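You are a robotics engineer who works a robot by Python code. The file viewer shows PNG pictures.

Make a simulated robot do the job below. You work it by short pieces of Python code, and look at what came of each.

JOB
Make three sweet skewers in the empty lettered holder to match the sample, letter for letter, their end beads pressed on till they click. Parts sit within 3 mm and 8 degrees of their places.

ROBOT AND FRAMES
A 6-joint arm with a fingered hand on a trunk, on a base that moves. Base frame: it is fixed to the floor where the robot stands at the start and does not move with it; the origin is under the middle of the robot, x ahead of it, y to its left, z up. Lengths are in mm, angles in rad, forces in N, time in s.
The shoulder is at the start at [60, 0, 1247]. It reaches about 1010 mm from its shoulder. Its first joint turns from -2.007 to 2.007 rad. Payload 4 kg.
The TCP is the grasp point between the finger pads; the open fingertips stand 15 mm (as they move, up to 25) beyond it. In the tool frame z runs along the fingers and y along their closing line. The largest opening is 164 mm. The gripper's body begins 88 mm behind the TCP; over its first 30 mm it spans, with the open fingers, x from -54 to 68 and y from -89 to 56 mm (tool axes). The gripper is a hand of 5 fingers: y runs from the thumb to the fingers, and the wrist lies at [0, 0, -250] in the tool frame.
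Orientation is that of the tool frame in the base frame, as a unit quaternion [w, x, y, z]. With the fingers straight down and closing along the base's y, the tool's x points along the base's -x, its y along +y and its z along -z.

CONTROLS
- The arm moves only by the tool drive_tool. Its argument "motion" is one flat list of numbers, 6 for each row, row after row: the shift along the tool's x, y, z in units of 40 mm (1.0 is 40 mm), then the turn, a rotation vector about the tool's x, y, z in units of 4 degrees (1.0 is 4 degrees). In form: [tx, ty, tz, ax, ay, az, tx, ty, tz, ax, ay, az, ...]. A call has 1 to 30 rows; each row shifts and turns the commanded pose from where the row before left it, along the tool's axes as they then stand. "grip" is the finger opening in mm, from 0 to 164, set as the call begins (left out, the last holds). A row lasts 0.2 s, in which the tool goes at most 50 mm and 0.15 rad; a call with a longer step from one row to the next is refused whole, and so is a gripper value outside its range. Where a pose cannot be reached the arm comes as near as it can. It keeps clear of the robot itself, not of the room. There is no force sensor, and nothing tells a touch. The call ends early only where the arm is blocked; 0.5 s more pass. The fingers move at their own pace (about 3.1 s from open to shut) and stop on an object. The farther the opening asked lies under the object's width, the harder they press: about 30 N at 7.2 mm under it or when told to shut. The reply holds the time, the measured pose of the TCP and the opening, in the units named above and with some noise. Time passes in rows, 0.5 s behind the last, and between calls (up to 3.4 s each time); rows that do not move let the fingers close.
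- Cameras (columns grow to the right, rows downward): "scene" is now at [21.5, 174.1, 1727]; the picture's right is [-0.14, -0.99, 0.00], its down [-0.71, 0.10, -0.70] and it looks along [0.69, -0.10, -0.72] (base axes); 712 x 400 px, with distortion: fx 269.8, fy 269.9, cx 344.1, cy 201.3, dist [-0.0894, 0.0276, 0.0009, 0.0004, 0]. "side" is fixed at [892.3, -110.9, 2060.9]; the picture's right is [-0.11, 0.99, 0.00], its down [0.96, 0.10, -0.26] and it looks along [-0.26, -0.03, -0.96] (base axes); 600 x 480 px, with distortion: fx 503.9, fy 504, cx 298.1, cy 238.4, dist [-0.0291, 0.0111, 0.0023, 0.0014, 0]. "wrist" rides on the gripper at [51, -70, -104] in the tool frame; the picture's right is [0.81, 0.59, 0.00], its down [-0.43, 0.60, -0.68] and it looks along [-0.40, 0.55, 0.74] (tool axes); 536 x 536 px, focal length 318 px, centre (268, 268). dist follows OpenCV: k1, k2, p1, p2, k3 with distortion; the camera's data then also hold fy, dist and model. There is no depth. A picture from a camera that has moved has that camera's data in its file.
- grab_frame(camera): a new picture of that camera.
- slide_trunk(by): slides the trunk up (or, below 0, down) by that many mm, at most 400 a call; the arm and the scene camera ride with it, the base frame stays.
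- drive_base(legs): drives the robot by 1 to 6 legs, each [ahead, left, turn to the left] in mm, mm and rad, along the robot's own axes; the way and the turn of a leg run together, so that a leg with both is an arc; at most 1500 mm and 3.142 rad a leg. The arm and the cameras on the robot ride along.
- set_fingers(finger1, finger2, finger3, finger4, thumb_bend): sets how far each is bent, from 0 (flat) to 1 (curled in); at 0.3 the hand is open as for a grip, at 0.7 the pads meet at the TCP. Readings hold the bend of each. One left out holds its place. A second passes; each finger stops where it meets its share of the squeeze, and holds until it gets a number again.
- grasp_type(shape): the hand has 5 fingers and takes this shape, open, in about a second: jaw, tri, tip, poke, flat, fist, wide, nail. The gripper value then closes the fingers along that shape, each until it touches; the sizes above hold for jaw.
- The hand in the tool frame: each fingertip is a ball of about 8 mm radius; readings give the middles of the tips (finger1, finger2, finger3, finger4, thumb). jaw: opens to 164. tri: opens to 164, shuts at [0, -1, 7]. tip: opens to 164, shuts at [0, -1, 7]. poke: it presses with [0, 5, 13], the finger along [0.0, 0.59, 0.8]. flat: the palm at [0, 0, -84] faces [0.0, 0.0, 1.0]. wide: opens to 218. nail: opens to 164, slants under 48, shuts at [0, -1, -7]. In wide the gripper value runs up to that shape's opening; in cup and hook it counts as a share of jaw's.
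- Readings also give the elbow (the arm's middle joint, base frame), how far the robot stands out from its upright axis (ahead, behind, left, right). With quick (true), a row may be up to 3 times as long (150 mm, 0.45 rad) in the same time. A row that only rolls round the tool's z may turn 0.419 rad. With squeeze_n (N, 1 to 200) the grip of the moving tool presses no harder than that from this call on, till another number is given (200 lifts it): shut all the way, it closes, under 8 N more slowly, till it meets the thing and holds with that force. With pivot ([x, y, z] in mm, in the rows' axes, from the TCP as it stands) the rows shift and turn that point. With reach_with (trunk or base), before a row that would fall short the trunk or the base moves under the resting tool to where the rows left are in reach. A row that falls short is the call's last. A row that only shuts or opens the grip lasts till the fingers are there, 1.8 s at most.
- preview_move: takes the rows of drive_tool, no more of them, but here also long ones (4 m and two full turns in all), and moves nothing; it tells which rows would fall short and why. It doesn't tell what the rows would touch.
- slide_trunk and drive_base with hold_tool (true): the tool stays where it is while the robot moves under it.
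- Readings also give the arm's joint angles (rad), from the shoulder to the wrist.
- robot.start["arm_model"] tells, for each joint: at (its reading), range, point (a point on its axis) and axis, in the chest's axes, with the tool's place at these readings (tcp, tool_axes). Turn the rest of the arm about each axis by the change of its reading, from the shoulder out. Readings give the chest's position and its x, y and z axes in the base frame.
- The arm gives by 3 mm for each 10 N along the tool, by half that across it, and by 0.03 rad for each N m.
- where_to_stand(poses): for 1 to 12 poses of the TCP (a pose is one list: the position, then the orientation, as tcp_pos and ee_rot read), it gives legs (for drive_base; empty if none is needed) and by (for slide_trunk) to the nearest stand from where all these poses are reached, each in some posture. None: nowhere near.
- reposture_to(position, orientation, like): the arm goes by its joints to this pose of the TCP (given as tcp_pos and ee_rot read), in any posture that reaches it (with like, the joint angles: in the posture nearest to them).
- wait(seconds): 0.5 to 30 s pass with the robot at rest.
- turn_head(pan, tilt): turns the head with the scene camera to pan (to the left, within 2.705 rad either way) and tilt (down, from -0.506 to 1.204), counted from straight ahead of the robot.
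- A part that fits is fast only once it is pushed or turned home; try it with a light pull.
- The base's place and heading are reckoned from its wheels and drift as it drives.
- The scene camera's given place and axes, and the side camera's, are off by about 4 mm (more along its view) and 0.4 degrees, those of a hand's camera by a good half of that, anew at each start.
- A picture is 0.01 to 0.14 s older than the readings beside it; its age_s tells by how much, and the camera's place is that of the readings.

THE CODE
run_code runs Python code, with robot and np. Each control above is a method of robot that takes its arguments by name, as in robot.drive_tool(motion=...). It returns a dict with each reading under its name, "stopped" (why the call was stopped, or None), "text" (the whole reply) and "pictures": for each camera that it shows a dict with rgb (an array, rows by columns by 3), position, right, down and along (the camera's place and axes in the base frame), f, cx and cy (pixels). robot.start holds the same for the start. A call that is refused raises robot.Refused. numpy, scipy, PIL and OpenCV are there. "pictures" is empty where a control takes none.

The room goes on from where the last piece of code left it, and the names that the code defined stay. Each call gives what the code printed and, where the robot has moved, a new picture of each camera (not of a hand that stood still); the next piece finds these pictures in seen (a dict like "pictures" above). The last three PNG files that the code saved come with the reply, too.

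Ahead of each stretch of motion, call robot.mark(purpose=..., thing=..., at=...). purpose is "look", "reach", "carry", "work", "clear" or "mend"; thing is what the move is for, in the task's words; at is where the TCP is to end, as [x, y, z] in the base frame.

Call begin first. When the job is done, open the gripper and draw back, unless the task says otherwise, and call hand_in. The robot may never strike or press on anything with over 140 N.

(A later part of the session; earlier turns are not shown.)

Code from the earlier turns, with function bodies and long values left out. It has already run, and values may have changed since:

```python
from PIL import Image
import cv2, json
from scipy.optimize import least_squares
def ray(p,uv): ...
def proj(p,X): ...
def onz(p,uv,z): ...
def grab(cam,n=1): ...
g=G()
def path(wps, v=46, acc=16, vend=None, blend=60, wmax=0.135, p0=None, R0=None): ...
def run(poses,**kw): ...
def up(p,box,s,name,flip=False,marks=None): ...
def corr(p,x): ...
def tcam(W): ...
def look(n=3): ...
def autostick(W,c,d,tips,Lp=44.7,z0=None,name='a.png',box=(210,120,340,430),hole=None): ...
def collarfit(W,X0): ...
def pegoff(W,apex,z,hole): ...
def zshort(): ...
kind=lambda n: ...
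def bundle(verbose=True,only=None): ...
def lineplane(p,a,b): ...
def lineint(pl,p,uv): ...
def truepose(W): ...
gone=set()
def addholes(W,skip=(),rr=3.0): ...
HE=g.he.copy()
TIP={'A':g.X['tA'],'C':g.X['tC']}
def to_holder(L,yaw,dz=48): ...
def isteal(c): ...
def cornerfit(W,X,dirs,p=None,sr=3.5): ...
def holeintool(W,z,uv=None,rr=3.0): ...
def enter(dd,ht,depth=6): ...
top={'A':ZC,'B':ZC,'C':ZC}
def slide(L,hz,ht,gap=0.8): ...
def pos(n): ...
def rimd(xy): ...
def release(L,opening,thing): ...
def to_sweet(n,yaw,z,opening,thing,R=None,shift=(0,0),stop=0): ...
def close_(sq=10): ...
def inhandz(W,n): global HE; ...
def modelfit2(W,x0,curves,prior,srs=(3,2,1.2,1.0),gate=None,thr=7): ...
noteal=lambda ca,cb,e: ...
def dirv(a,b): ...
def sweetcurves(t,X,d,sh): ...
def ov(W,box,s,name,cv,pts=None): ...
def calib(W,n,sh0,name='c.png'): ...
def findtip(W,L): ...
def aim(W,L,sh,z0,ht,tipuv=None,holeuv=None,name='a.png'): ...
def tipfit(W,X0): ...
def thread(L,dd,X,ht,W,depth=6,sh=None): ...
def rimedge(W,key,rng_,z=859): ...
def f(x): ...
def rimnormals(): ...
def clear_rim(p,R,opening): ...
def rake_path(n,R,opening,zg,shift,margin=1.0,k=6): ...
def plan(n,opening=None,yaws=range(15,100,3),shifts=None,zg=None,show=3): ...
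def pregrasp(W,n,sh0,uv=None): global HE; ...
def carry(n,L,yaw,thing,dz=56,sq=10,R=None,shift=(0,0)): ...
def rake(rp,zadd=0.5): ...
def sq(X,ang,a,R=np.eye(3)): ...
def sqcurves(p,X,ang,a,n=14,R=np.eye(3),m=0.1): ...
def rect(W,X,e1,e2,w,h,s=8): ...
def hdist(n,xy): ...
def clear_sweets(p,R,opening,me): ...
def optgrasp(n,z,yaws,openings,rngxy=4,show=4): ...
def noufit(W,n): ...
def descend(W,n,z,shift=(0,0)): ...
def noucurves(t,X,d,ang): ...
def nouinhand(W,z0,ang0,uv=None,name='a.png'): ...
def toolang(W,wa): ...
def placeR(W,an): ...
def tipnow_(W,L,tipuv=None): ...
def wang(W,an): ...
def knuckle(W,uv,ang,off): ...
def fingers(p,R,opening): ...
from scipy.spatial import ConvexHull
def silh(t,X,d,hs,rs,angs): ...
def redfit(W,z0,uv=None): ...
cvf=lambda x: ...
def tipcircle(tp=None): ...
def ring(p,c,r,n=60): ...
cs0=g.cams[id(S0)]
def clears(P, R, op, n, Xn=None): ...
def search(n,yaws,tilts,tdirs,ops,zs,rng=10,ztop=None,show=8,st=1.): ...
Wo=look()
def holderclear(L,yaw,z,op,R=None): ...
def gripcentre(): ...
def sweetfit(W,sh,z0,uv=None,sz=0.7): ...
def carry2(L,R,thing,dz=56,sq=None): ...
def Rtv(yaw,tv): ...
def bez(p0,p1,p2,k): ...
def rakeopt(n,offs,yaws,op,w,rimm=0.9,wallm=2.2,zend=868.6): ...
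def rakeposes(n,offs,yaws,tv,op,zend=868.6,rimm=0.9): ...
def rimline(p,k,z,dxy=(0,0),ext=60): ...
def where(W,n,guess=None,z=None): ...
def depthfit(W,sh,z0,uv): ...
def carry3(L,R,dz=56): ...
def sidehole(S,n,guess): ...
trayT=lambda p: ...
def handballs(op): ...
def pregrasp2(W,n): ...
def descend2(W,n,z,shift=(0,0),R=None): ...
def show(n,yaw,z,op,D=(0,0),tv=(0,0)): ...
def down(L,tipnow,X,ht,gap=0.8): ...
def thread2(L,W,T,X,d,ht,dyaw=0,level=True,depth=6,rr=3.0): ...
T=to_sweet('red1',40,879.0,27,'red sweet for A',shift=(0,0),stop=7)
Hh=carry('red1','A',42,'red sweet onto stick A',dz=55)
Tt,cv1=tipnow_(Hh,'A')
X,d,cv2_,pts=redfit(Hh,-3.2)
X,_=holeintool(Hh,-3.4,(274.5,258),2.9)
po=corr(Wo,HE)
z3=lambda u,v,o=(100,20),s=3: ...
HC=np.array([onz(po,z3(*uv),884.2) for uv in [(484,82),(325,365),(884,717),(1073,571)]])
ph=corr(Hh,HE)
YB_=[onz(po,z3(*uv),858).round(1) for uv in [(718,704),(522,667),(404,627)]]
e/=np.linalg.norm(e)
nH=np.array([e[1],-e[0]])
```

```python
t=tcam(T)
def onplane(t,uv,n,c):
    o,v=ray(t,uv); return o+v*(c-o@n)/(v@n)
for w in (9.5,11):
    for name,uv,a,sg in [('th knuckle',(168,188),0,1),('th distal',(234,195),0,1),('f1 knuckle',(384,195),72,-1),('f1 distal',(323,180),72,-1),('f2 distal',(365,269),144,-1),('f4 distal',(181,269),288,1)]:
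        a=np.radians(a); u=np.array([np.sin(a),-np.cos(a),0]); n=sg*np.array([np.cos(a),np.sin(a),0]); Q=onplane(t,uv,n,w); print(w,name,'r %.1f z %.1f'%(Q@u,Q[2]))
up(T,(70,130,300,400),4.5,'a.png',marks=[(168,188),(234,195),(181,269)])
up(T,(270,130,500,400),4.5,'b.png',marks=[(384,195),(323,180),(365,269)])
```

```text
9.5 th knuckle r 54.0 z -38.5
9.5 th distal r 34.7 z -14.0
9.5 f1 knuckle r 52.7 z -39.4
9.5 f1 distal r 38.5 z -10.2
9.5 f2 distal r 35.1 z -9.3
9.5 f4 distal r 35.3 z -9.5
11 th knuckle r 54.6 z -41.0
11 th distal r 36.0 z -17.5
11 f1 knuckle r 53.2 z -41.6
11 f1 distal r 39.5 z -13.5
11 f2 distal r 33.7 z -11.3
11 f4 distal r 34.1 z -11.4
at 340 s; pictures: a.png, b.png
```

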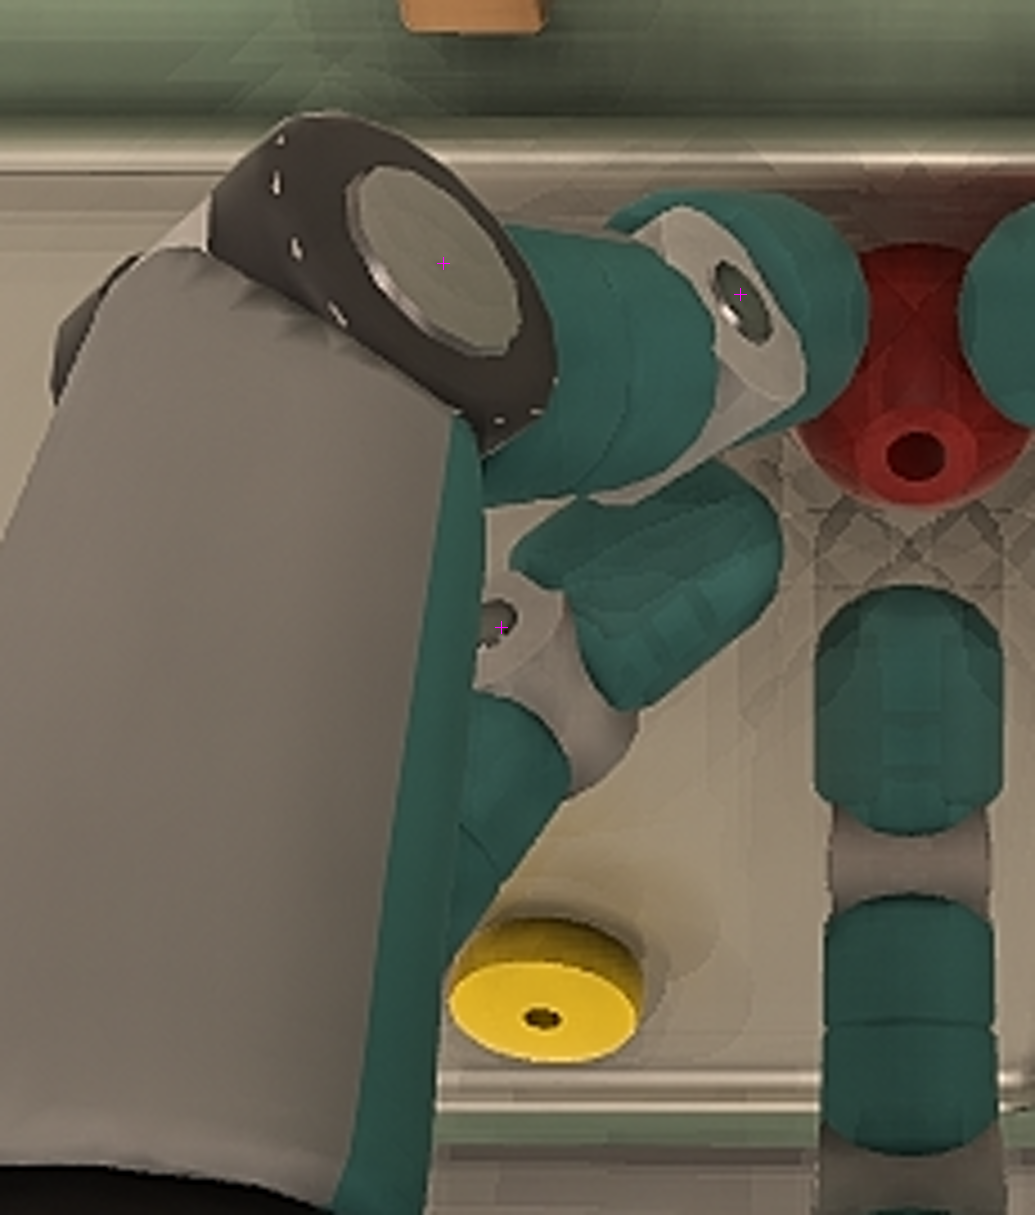

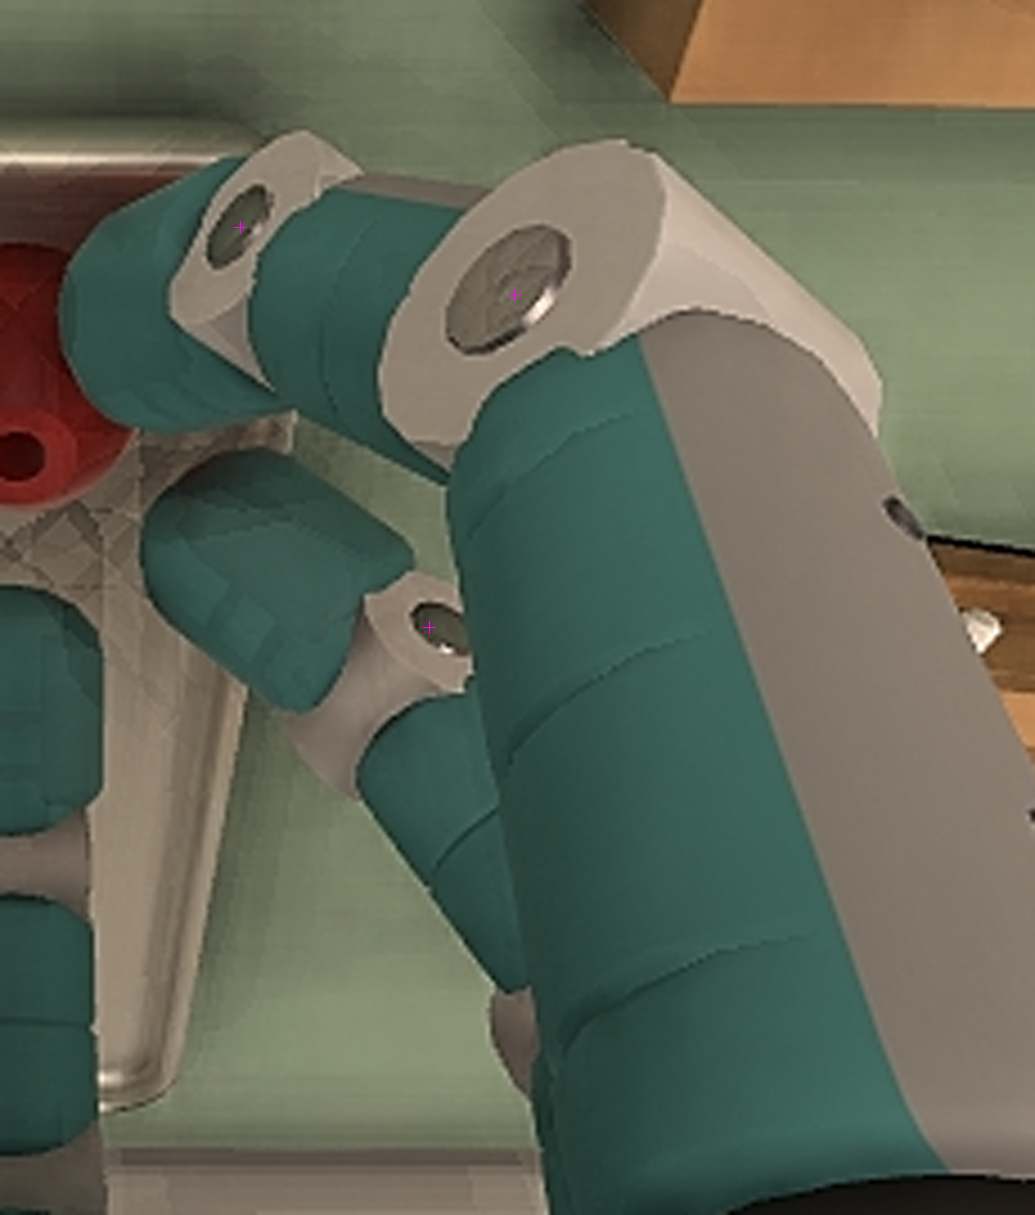

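```python
BE={'b1':np.array([569.6,300.1,858.]),'b2':np.array([579.6,223.7,858.]),'b3':np.array([577.9,177.8,858.])}
SP=np.array([597.6,365,856.]); a_=np.radians(3.6); SN=np.array([-np.cos(a_)*np.cos(np.pi/6),-np.sin(a_)*np.cos(np.pi/6),0.5])
hc=HC[:,:2].mean(0); he=e.copy(); hw=np.abs((HC[:,:2]-hc)@nH).mean(); hl=np.abs((HC[:,:2]-hc)@he).mean(); print(hc,hw,hl)
def handpts(op):
    r=op/2+8; Q=[];rr=[]
    for a in np.radians([72,144,216,288,0]):
        u=np.array([np.sin(a),-np.cos(a),0]); seg=np.array([(r,7,8.4),(r+16,-9,9.8),(0.8*r+35.7,-40,11),(45,-88,11.5)])
        for s_ in np.linspace(0,3,19): v=[np.interp(s_,range(4),seg[:,j]) for j in range(3)]; Q.append(u*v[0]+[0,0,v[1]]); rr.append(v[2])
    for s_ in np.linspace(0,1,5): Q.append(np.array([51,-70,-104])*[0.5+0.5*s_,0.5+0.5*s_,1]+[0,0,-25*(1-s_)]); rr.append(10+9*s_)
    Q+=[[0,0,-125],[0,0,-170],[0,0,-250]]; rr+=[50,40,56]
    return np.array(Q,float),np.array(rr)
def clearsB(p,R,op,me=None):
    C,rr=handpts(op); Q=p+C@R.T; o={}
    o['sheet']=((Q-SP)@SN-rr).min()
    dq=np.c_[np.abs((Q[:,:2]-hc)@nH)-hw,np.abs((Q[:,:2]-hc)@he)-hl,Q[:,2]-884.2]; o['holder']=(np.linalg.norm(np.maximum(dq,0),axis=1)-rr).min()
    o['skewer']=min((np.hypot(np.maximum(np.linalg.norm(Q[:,:2]-TIP[M][:2],axis=1)-(16 if M=='B' else 18),0),np.maximum(Q[:,2]-1005,0))-rr).min() for M in 'ABC')
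    o['beads']=min([50]+[(np.linalg.norm(Q-BE[b],axis=1)-rr-8.9).min() for b in BE if b!=me and b not in gone])
    if me: o['me']=(np.linalg.norm(Q[:95:19]-BE[me],axis=1)-8-8.9).min()
    o['table']=Q[:95:19,2].min()-9.8-850
    return {k:round(float(v),1) for k,v in o.items()}
def bpose(b,yaw,tv,zt,D=(0,0)):
    R=Rtv(yaw,tv); return BE[b]+np.r_[D,0]-R@[0,0,zt],R
for b,yaw,tv in [('b3',76,(0,0)),('b2',76,(0,0)),('b2',76,(3,0)),('b2',76,(5,0)),('b1',94,(0,0)),('b1',91,(0,0)),('b1',97,(0,0)),('b1',94,(-1.5,0))]:
    for zt in (10.5,12):
        print(b,yaw,tv,zt,clearsB(*bpose(b,yaw,tv,zt),20.5,b))
```

```text
[475.494 244.939] 36.96310938521898 109.17003521245395
b3 76 (0, 0) 10.5 {'sheet': 4.0, 'holder': 27.1, 'skewer': 36.5, 'beads': 8.6, 'me': 1.7, 'table': 1.7}
b3 76 (0, 0) 12 {'sheet': 4.8, 'holder': 27.8, 'skewer': 36.5, 'beads': 9.5, 'me': 2.0, 'table': 3.2}
b2 76 (0, 0) 10.5 {'sheet': 0.1, 'holder': 19.2, 'skewer': 18.5, 'beads': 5.0, 'me': 1.7, 'table': 1.7}
b2 76 (0, 0) 12 {'sheet': 0.8, 'holder': 19.9, 'skewer': 18.5, 'beads': 6.1, 'me': 2.0, 'table': 3.2}
b2 76 (3, 0) 10.5 {'sheet': 1.7, 'holder': 16.3, 'skewer': 12.7, 'beads': 5.0, 'me': 1.7, 'table': 0.7}
b2 76 (3, 0) 12 {'sheet': 2.6, 'holder': 16.9, 'skewer': 12.6, 'beads': 6.0, 'me': 2.0, 'table': 2.2}
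b2 76 (5, 0) 10.5 {'sheet': 2.9, 'holder': 14.2, 'skewer': 8.9, 'beads': 4.9, 'me': 1.7, 'table': 0.1}
b2 76 (5, 0) 12 {'sheet': 3.7, 'holder': 15.0, 'skewer': 8.7, 'beads': 6.0, 'me': 2.0, 'table': 1.6}
b1 94 (0, 0) 10.5 {'sheet': 0.4, 'holder': 0.1, 'skewer': 10.5, 'beads': 28.3, 'me': 1.7, 'table': 1.7}
b1 94 (0, 0) 12 {'sheet': 1.2, 'holder': 0.7, 'skewer': 10.5, 'beads': 29.1, 'me': 2.0, 'table': 3.2}
b1 91 (0, 0) 10.5 {'sheet': 0.9, 'holder': -1.0, 'skewer': 10.5, 'beads': 28.6, 'me': 1.7, 'table': 1.7}
b1 91 (0, 0) 12 {'sheet': 1.7, 'holder': -0.3, 'skewer': 10.5, 'beads': 29.3, 'me': 2.0, 'table': 3.2}
b1 97 (0, 0) 10.5 {'sheet': -0.0, 'holder': -0.5, 'skewer': 10.5, 'beads': 28.2, 'me': 1.7, 'table': 1.7}
b1 97 (0, 0) 12 {'sheet': 0.7, 'holder': 0.2, 'skewer': 10.5, 'beads': 29.0, 'me': 2.0, 'table': 3.2}
b1 94 (-1.5, 0) 10.5 {'sheet': -0.5, 'holder': 1.2, 'skewer': 13.9, 'beads': 28.2, 'me': 1.7, 'table': 1.2}
b1 94 (-1.5, 0) 12 {'sheet': 0.3, 'holder': 1.9, 'skewer': 14.0, 'beads': 29.0, 'me': 2.0, 'table': 2.7}
at 340 s; pictures: none, as the robot has not moved
```

```python
RB=8.9
def ballcurve(t,X,r=RB,n=90):
    v=X-t['position']; L=np.linalg.norm(v); d=v/L; c=X-d*r*r/L; rr=r*np.sqrt(1-(r/L)**2); e1=np.cross(d,t['down']); e1/=np.linalg.norm(e1); e2=np.cross(d,e1); a=np.linspace(0,2*np.pi,n,endpoint=False)
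    return proj(t,c+rr*(np.outer(np.cos(a),e1)+np.outer(np.sin(a),e2)))
isyel=lambda c:(c[...,0]>c[...,2]*1.9+5)&(c[...,1]>c[...,2]*1.3)&(c[...,0]>c[...,1]*1.1)
def beadfit(W,X0,sz=0.3,srs=(4,2.5,1.5,1.2),name='a.png',box=(225,170,320,275),rows=None):
    t=tcam(W); X0=np.array(X0,float); cv=lambda x:[ballcurve(t,x)]
    def gate(ca,cb,e):
        ok=isyel(ca)^isyel(cb)
        return ok if rows is None else ok&rows(e)
    x,res,pts=modelfit2(W,X0,cv,lambda x:np.r_[(x[:2]-X0[:2])/5,(x[2]-X0[2])/sz],srs=srs,gate=gate,thr=5)
    print('   bead in tool',x.round(2),'res %.2f n %d'%(res,len(pts))); ov(W,box,9,name,cv(x),pts); return x
pg,Rg=bpose('b3',76,(0,0),11.5); ph_=pg+[0,0,16]
print(clearsB(ph_,Rg,33,'b3'),[clearsB(pg+[-4,0,z],Rg,36) for z in (40,80,120)])
Wr=release('A',36,'red sweet on A')
robot.mark(purpose='reach',thing='end bead for C',at=pg.tolist()); OB=np.array([-0.8,-0.3,0.2])
ps=path([(np.r_[560,200,1036],None,70),(ph_-OB+[-2,2,90],Rg,30),(ph_-OB,Rg)],v=40,acc=14,vend=7)
print([min(clearsB(p,R,36).values()) for p,R in ps])
r=run(ps,grip=33); T=look(); x=beadfit(T,T['tR'].T@(BE['b3']-T['tp'])); print(T['tp']+T['tR']@x,T['tp']-g.cp)
up(Wr,(60,20,380,300),3,'b.png')
```

```text
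{'sheet': 8.1, 'holder': 30.2, 'skewer': 36.0, 'beads': 15.5, 'me': 15.0, 'table': 18.7} [{'sheet': 22.5, 'holder': 38.6, 'skewer': 30.8, 'beads': 32.7, 'table': 42.7}, {'sheet': 42.5, 'holder': 68.0, 'skewer': 30.8, 'beads': 50.0, 'table': 82.7}, {'sheet': 62.5, 'holder': 101.6, 'skewer': 37.4, 'beads': 50.0, 'table': 122.7}]
t 341.8 stop None tcp [ 492.7  317.5 1034.7] err [0.073 0.533 0.7  ] rot err deg [ 0.209 -0.093 -0.158] gap 37.2 q [-0.778, 0.778, 0.0, 1.358, 0.002, 0.998, 0.548] chest z 1246.3
  tips [[25.4, -7.8, 7.0], [14.7, 20.9, 7.2], [-14.8, 20.7, 6.3], [-26.1, -8.2, 6.2], [-0.2, -24.9, 5.4]]
  cam-derived tcp [ 493.22  318.3  1035.47] minus cmd [0.6  1.33 1.47] rot [ 0.31 -0.08 -0.27]
[13.8, 14.0, 19.2, 24.8, 38.0, 41.5, 32.9, 34.4, 22.3, 13.6, 8.2, 6.3]
t 344.5 stop None tcp [578.1 176.9 885.1] err [-0.6 -1.2 -0.2] rot err deg [ 0.142  0.214 -0.477] gap 33.1 q [-0.552, 0.838, 0.0, 1.723, 0.007, 0.578, -0.272] chest z 1246.4
  tips [[23.0, -5.9, 5.6], [14.3, 20.6, 7.1], [-14.0, 19.0, 6.4], [-23.1, -6.1, 6.4], [0.5, -23.1, 7.6]]
  cam-derived tcp [577.45 176.21 885.96] minus cmd [-1.25 -1.89  0.66] rot [ 0.15  0.16 -0.55]
   bead in tool [ 3.47 -3.66 20.39] res 0.21 n 77
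[573.434 173.934 865.145] [-0.925 -1.546  0.228]
at 345 s; pictures: scene, wrist, side, a.png, b.png
```

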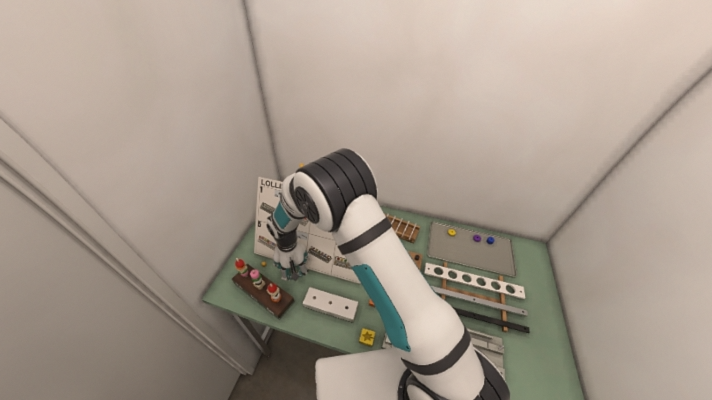

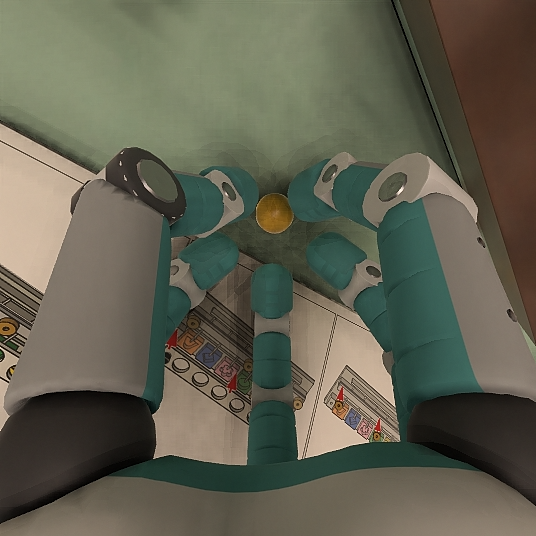

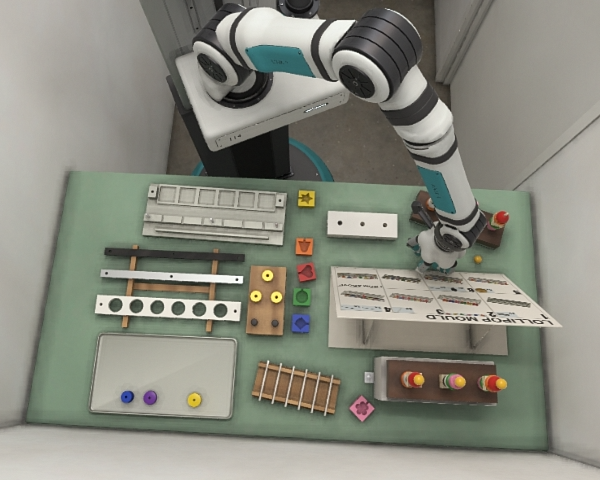

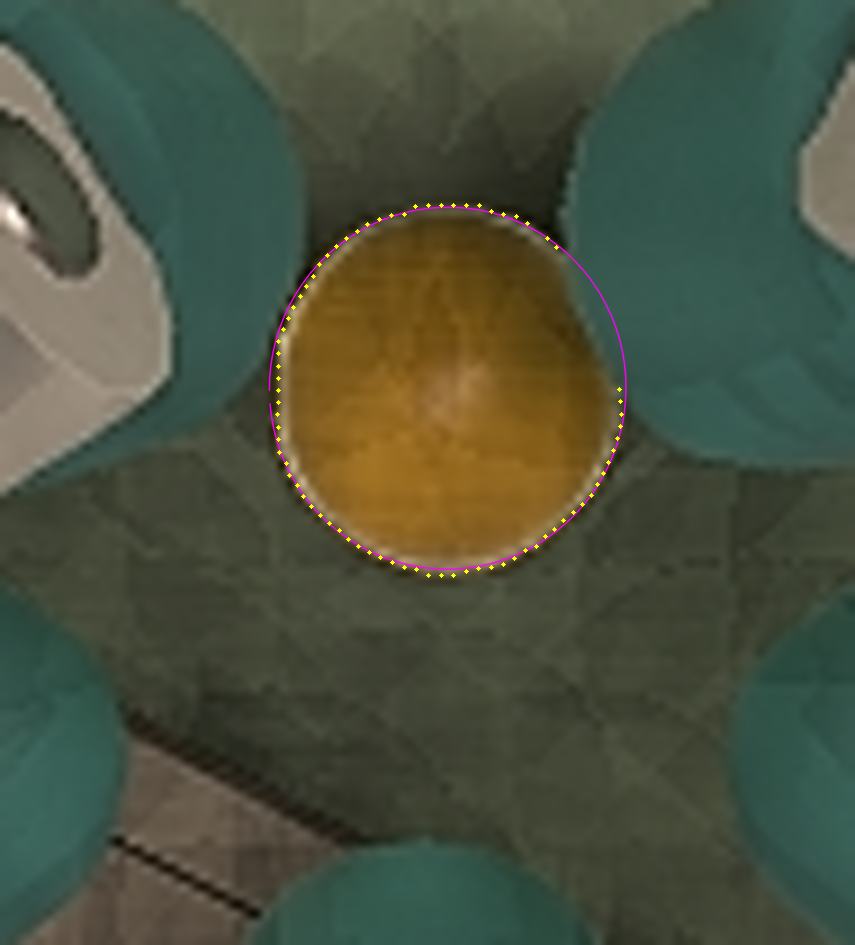

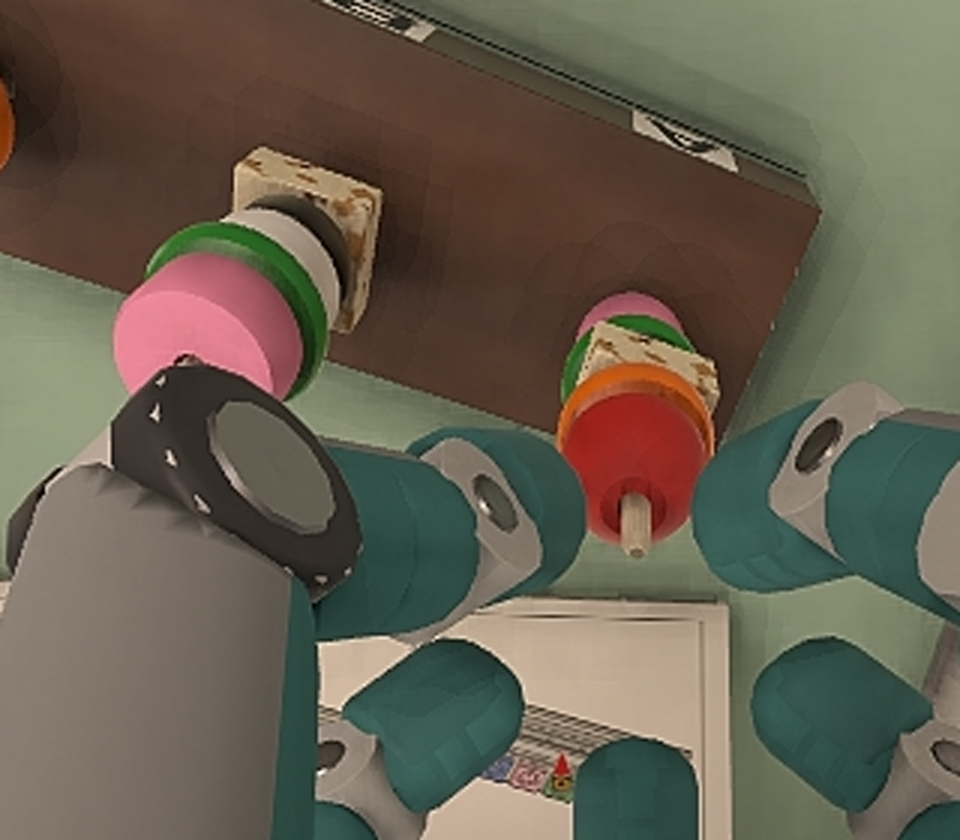

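```python
names=['W0','W1','W2','Wp','W3','W4','W5','W6','W7','W8','W9','W10','W11','W12','Wj','W13','W14','W15','W16','W17','W18','Wk','W19','W20','H1_','H2_','H3_','H4_','Wr','Wd','Hh','Wo','T']
views=[]
for nm in names:
    W_=globals()[nm]
    if W_['rgb'].shape[0]!=536: continue
    try: p_=corr(W_,HE)
    except Exception as ex: continue
    for b in BE:
        v=BE[b]-p_['position']; L=np.linalg.norm(v)
        if v@p_['along']<50: continue
        uv=proj(p_,BE[b]); rp=318*9/L
        if not(25<uv[0]<510 and 25<uv[1]<510): continue
        j,i=np.round(uv).astype(int); k=int(rp*0.6); fr=isyel(W_['rgb'][i-k:i+k+1,j-k:j+k+1].astype(float)).mean()
        if fr>0.93: views.append((nm,b,round(L),round(np.degrees(np.arccos(-v[2]/L))),uv.round(0),W_,p_))
views.sort(key=lambda t:t[2]); print([v[:4] for v in views])
tiles=[]
for v in views[:20]:
    j,i=v[4].astype(int); k=int(318*15/v[2]); c=v[5]['rgb'][max(i-k,0):i+k,max(j-k,0):j+k]; c=cv2.resize(np.ascontiguousarray(c),(240,240),interpolation=cv2.INTER_CUBIC); cv2.putText(c,'%s %s %d'%(v[0],v[1],v[3]),(3,15),0,0.5,(255,255,255)); tiles.append(c)
while len(tiles)%5: tiles.append(np.zeros((240,240,3),np.uint8))
Image.fromarray(np.vstack([np.hstack(tiles[i:i+5]) for i in range(0,len(tiles),5)])).save('a.png')
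up(T,(245,183,303,243),16,'b.png')
```

```text
[('T', 'b3', 154, 33), ('H3_', 'b3', 261, 50), ('Wj', 'b3', 268, 47), ('W14', 'b3', 269, 47), ('W8', 'b1', 272, 39), ('W13', 'b3', 272, 46), ('W7', 'b1', 279, 38), ('W9', 'b2', 280, 44), ('W12', 'b3', 281, 45), ('W8', 'b2', 286, 42), ('W7', 'b2', 293, 41), ('W9', 'b3', 293, 47), ('H3_', 'b1', 298, 56), ('W8', 'b3', 299, 45), ('W7', 'b3', 306, 44), ('W15', 'b3', 320, 38), ('H2_', 'b2', 333, 41), ('Wo', 'b3', 343, 36), ('W20', 'b3', 345, 37), ('Wo', 'b2', 353, 38), ('W5', 'b1', 354, 57), ('W20', 'b2', 354, 39), ('H1_', 'b2', 359, 37), ('Wo', 'b1', 373, 42), ('W6', 'b1', 384, 51), ('W1', 'b3', 823, 60), ('W1', 'b2', 862, 61), ('W1', 'b1', 930, 63)]
at 345 s; pictures: a.png, b.png
```

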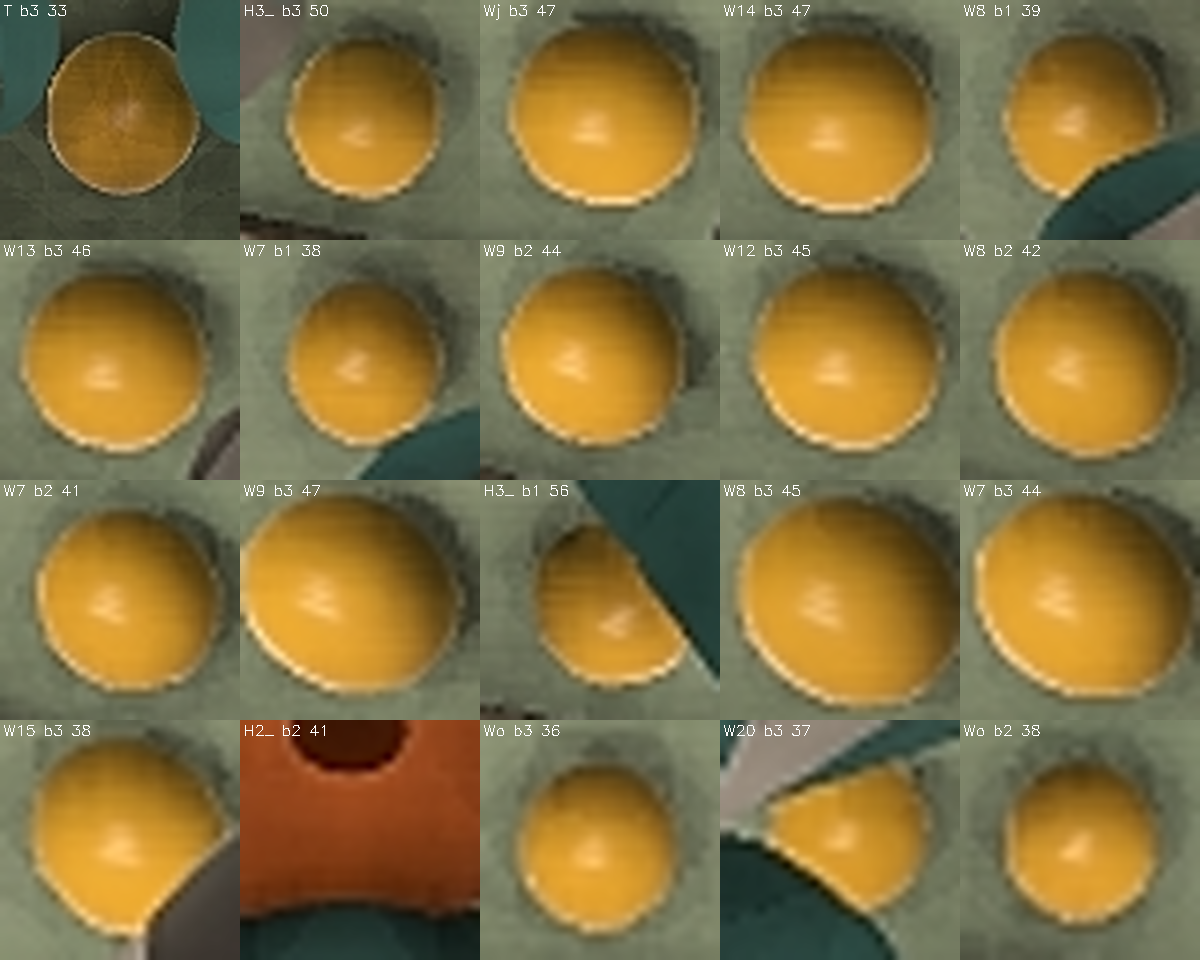

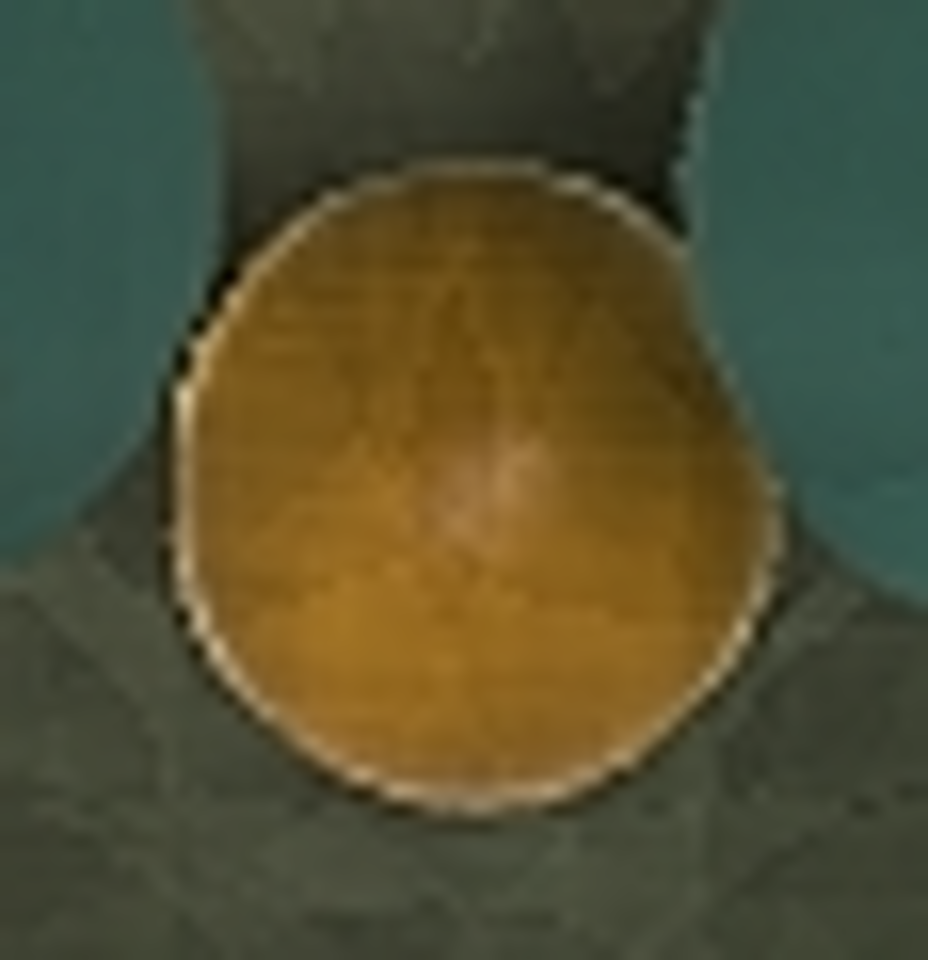

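```python
use=[v for v in views if (v[0],v[1]) in [('T','b3'),('H3_','b3'),('Wj','b3'),('W14','b3'),('W13','b3'),('W9','b2'),('W12','b3'),('W8','b2'),('W7','b2'),('W7','b3'),('Wo','b3'),('Wo','b2'),('Wo','b1'),('W5','b1'),('W6','b1'),('W7','b1'),('W8','b1')]]
def edgepts(v):
    W_,p_=v[5],v[6]; im=cv2.GaussianBlur(W_['rgb'].astype(np.float32),(0,0),0.5); c=proj(p_,BE[v[1]])
    m=isyel(cv2.GaussianBlur(im,(0,0),1)); n,lab=cv2.connectedComponents(m.astype(np.uint8)); yy,xx=np.nonzero(lab==lab[int(c[1]),int(c[0])]); c2=np.array([xx.mean(),yy.mean()])
    q=ballcurve(p_,BE[v[1]],9.1,72); q+=c2-q.mean(0); nr=(q-c2)/np.linalg.norm(q-c2,axis=1)[:,None]; ts=np.arange(-3.5,3.51,0.1)
    S=cv2.remap(im,(q[:,0,None]+nr[:,0,None]*ts).astype(np.float32),(q[:,1,None]+nr[:,1,None]*ts).astype(np.float32),cv2.INTER_CUBIC)
    f=S[...,0]-S[...,1]*0.9; gr=f[:,:-10]-f[:,10:]; k=gr.argmax(1); e_=q+nr*ts[k+5][:,None]; ok=(k>0)&(k<len(ts)-11)&~isteal(S[:,-1])&(gr.max(1)>5)
    return e_[ok]
EP=[edgepts(v) for v in use]; print([len(e_) for e_ in EP])
th=np.linspace(0,np.pi,40); aa=np.linspace(0,2*np.pi,48,endpoint=False)
def prof(x):
    a,cu,cl,zc,pw=x; c_=np.cos(th); z=zc+np.where(c_>0,cu,cl)*np.sign(c_)*np.abs(c_)**np.where(c_>0,1,pw); r=a*np.abs(np.sin(th))**np.where(c_>0,1,pw); return r,z
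def hullres(p_,xy,r,z,e_):
    k=z>=850; 
    if not k.all(): i=np.argmin(k); r0=np.interp(850,[z[i],z[i-1]],[r[i],r[i-1]]); r=np.r_[r[k],r0]; z=np.r_[z[k],850]
    P=np.c_[(xy[0]+np.outer(r,np.cos(aa))).ravel(),(xy[1]+np.outer(r,np.sin(aa))).ravel(),np.repeat(z,len(aa))]
    eq=ConvexHull(proj(p_,P)).equations; return (e_@eq[:,:2].T+eq[:,2]).max(1)
bi={'b1':0,'b2':1,'b3':2}
def fitall(free,x0):
    def f(y):
        x=np.array(x0,float); x[free]=y[:len(free)]; B=y[len(free):len(free)+6].reshape(3,2); O=y[len(free)+6:].reshape(-1,2); r,z=prof(x)
        return np.concatenate([hullres(v[6],BE[v[1]][:2]+B[bi[v[1]]]+O[i],r,z,EP[i])/0.25/np.sqrt(6) for i,v in enumerate(use)]+[O.ravel()/0.8])
    s=least_squares(f,np.r_[np.array(x0)[free],np.zeros(6+2*len(use))],loss='soft_l1',diff_step=None,x_scale=1.0,max_nfev=14,jac='2-point')
    x=np.array(x0,float); x[free]=s.x[:len(free)]; print(x.round(2),'cost %.1f'%s.cost,s.x[len(free):len(free)+6].round(1),'T off',s.x[len(free)+6:len(free)+8].round(1)); return x,s
import time; t0=time.time(); xs,s1=fitall([0,1,2,3],[9,9.5,9.5,858.5,1.0]); print(time.time()-t0)
```

```text
[54, 72, 72, 72, 55, 72, 62, 71, 72, 70, 72, 71, 72, 72, 71, 72, 72]
[  9.08  10.47   7.76 858.33   1.  ] cost 178.0 [-0.6 -0.2 -0.9  0.  -1.4  0. ] T off [-0.  -1.2]
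20.00892686843872
at 345 s; pictures: none, as the robot has not moved
```

```python
def planes(p_,e_):
    el=cv2.fitEllipse(e_.astype(np.float32)); c=np.array(el[0]); a=np.radians(el[2]); U=np.array([[np.cos(a),np.sin(a)],[-np.sin(a),np.cos(a)]]); q=(e_-c)@U.T/(np.array(el[1])/2)**2@U; q/=np.linalg.norm(q,axis=1)[:,None]; tn=np.c_[-q[:,1],q[:,0]]; N=[]
    for u,t_,q_ in zip(e_,tn,q):
        n=np.cross(ray(p_,u-t_)[1],ray(p_,u+t_)[1]); n/=np.linalg.norm(n); N.append(n*np.sign(n@(ray(p_,u+q_)[1]-ray(p_,u)[1])))
    return np.array(N)
NS=[planes(v[6],e_) for v,e_ in zip(use,EP)]
kn=np.radians(np.arange(-60,61,10.)); nv=len(use); A=[];y=[];tag=[]
for i,(v,N) in enumerate(zip(use,NS)):
    for n in N:
        ph=np.arcsin(n[2]); row=np.zeros(len(kn)+6+3*nv); row[:len(kn)]=[np.interp(ph,kn,np.eye(len(kn))[k]) for k in range(len(kn))]
        row[len(kn)+2*bi[v[1]]:len(kn)+2*bi[v[1]]+2]=n[:2]; row[len(kn)+6+3*i:len(kn)+9+3*i]=n; w=1/(0.3*v[2]/318*2.5)
        A.append(row*w); y.append(n@(v[6]['position']-BE[v[1]])*w); tag.append((i,ph,w))
A=np.array(A); y=np.array(y); Pr=np.c_[np.zeros((3*nv,len(kn)+6)),np.eye(3*nv)/0.8]; D2=np.c_[np.diff(np.eye(len(kn)),2,axis=0)/0.3,np.zeros((len(kn)-2,6+3*nv))]
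M=np.vstack([A,Pr,D2]); sol=np.linalg.lstsq(M,np.r_[y,np.zeros(3*nv+len(D2))],rcond=None)[0]; cov=np.linalg.inv(M.T@M)
print(np.degrees(kn).round(0)); print(sol[:len(kn)].round(2)); print(np.sqrt(np.diag(cov))[:len(kn)].round(2)); print(sol[len(kn):len(kn)+9].round(2),'rms',np.std((A@sol-y)/np.array(tag)[:,2]))
hh=sol[:len(kn)]; print('sym',((hh+hh[::-1])/2).round(2)); print('zc',((hh-hh[::-1])/2/np.where(kn==0,1,np.sin(kn))).round(2))
```

```text
[-60. -50. -40. -30. -20. -10.   0.  10.  20.  30.  40.  50.  60.]
[7.67 8.18 8.65 8.92 9.03 8.97 8.89 9.15 9.27 9.38 9.68 9.74 9.59]
[0.61 0.46 0.38 0.31 0.22 0.14 0.07 0.1  0.18 0.26 0.34 0.41 0.54]
[-0.02  0.17 -0.45 -0.08 -1.13 -0.08 -0.59 -1.35  1.05] rms 0.2910719435055083
sym [8.63 8.96 9.16 9.15 9.15 9.06 8.89 9.06 9.15 9.15 9.16 8.96 8.63]
zc [1.1  1.02 0.81 0.46 0.35 0.51 0.   0.51 0.35 0.46 0.81 1.02 1.1 ]
at 345 s; pictures: none, as the robot has not moved
```

```python
for b in BE: BE[b][2]=858.6
BE['b1'][0]-=0.2; BE['b2'][0]-=0.5; BE['b3'][0]-=1.0
def beadfit(W,X0,srs=(4,2.5,1.5,1.2),name='a.png',box=(225,170,320,275),rows=None,r0=9.3,sr=0.3):
    t=tcam(W); X0=np.array(X0,float); cv=lambda x:[ballcurve(t,np.r_[x[:2],X0[2]],x[2])]
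    def gate(ca,cb,e):
        ok=isyel(ca)^isyel(cb)
        return ok if rows is None else ok&rows(e)
    x,res,pts=modelfit2(W,np.r_[X0[:2],r0],cv,lambda x:np.r_[(x[:2]-X0[:2])/5,np.repeat((x[2]-r0)/sr/3,9)],srs=srs,gate=gate,thr=5)
    print('   bead in tool',x[:2].round(2),round(X0[2],1),'r %.2f res %.2f n %d'%(x[2],res,len(pts))); ov(W,box,9,name,cv(x),pts); return np.r_[x[:2],X0[2]]
x=beadfit(T,T['tR'].T@(BE['b3']-T['tp']),name='b.png'); Y=T['tp']+T['tR']@x; print(Y)
dv=Y-g.cR@[0,0,11.0]-T['tp']; tp=g.cp+dv; print(dv,tp)
r=run(path([(np.r_[tp[:2],g.cp[2]-4],None,4),(tp,None)],v=8,acc=6,vend=4),grip=22.5); T2=look()
x2=beadfit(T2,[0,0,T2['tp'][2]-858.6]); print(tipcircle())
```

```text
bead in tool [ 1.13 -0.17] 26.9 r 9.38 res 0.19 n 78
[576.554 176.74  858.598]
[ -1.221   0.186 -15.93 ] [577.479 178.286 869.37 ]
t 345.8 stop None tcp [576.6 178.1 869.9] err [-0.879 -0.186  0.53 ] rot err deg [ 0.242  0.086 -0.022] gap 23.7 q [-0.555, 0.873, 0.0, 1.707, 0.007, 0.559, -0.279] chest z 1246.4
  tips [[14.5, -5.2, 4.7], [8.3, 11.2, 4.9], [-7.4, 10.8, 3.8], [-14.4, -5.1, 3.7], [-0.5, -16.1, 4.1]]
  cam-derived tcp [576.72 176.92 871.83] minus cmd [-0.75 -1.36  2.46] rot [ 0.09  0.06 -0.01]
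   bead in tool [-1.85  0.53] 12.3 r 7.79 res 0.33 n 35
(array([ 0.229, -1.474, 14.789]), array([-0.039,  0.237, -0.337,  0.283, -0.144]))
at 346 s; pictures: scene, wrist, side, b.png, a.png
```

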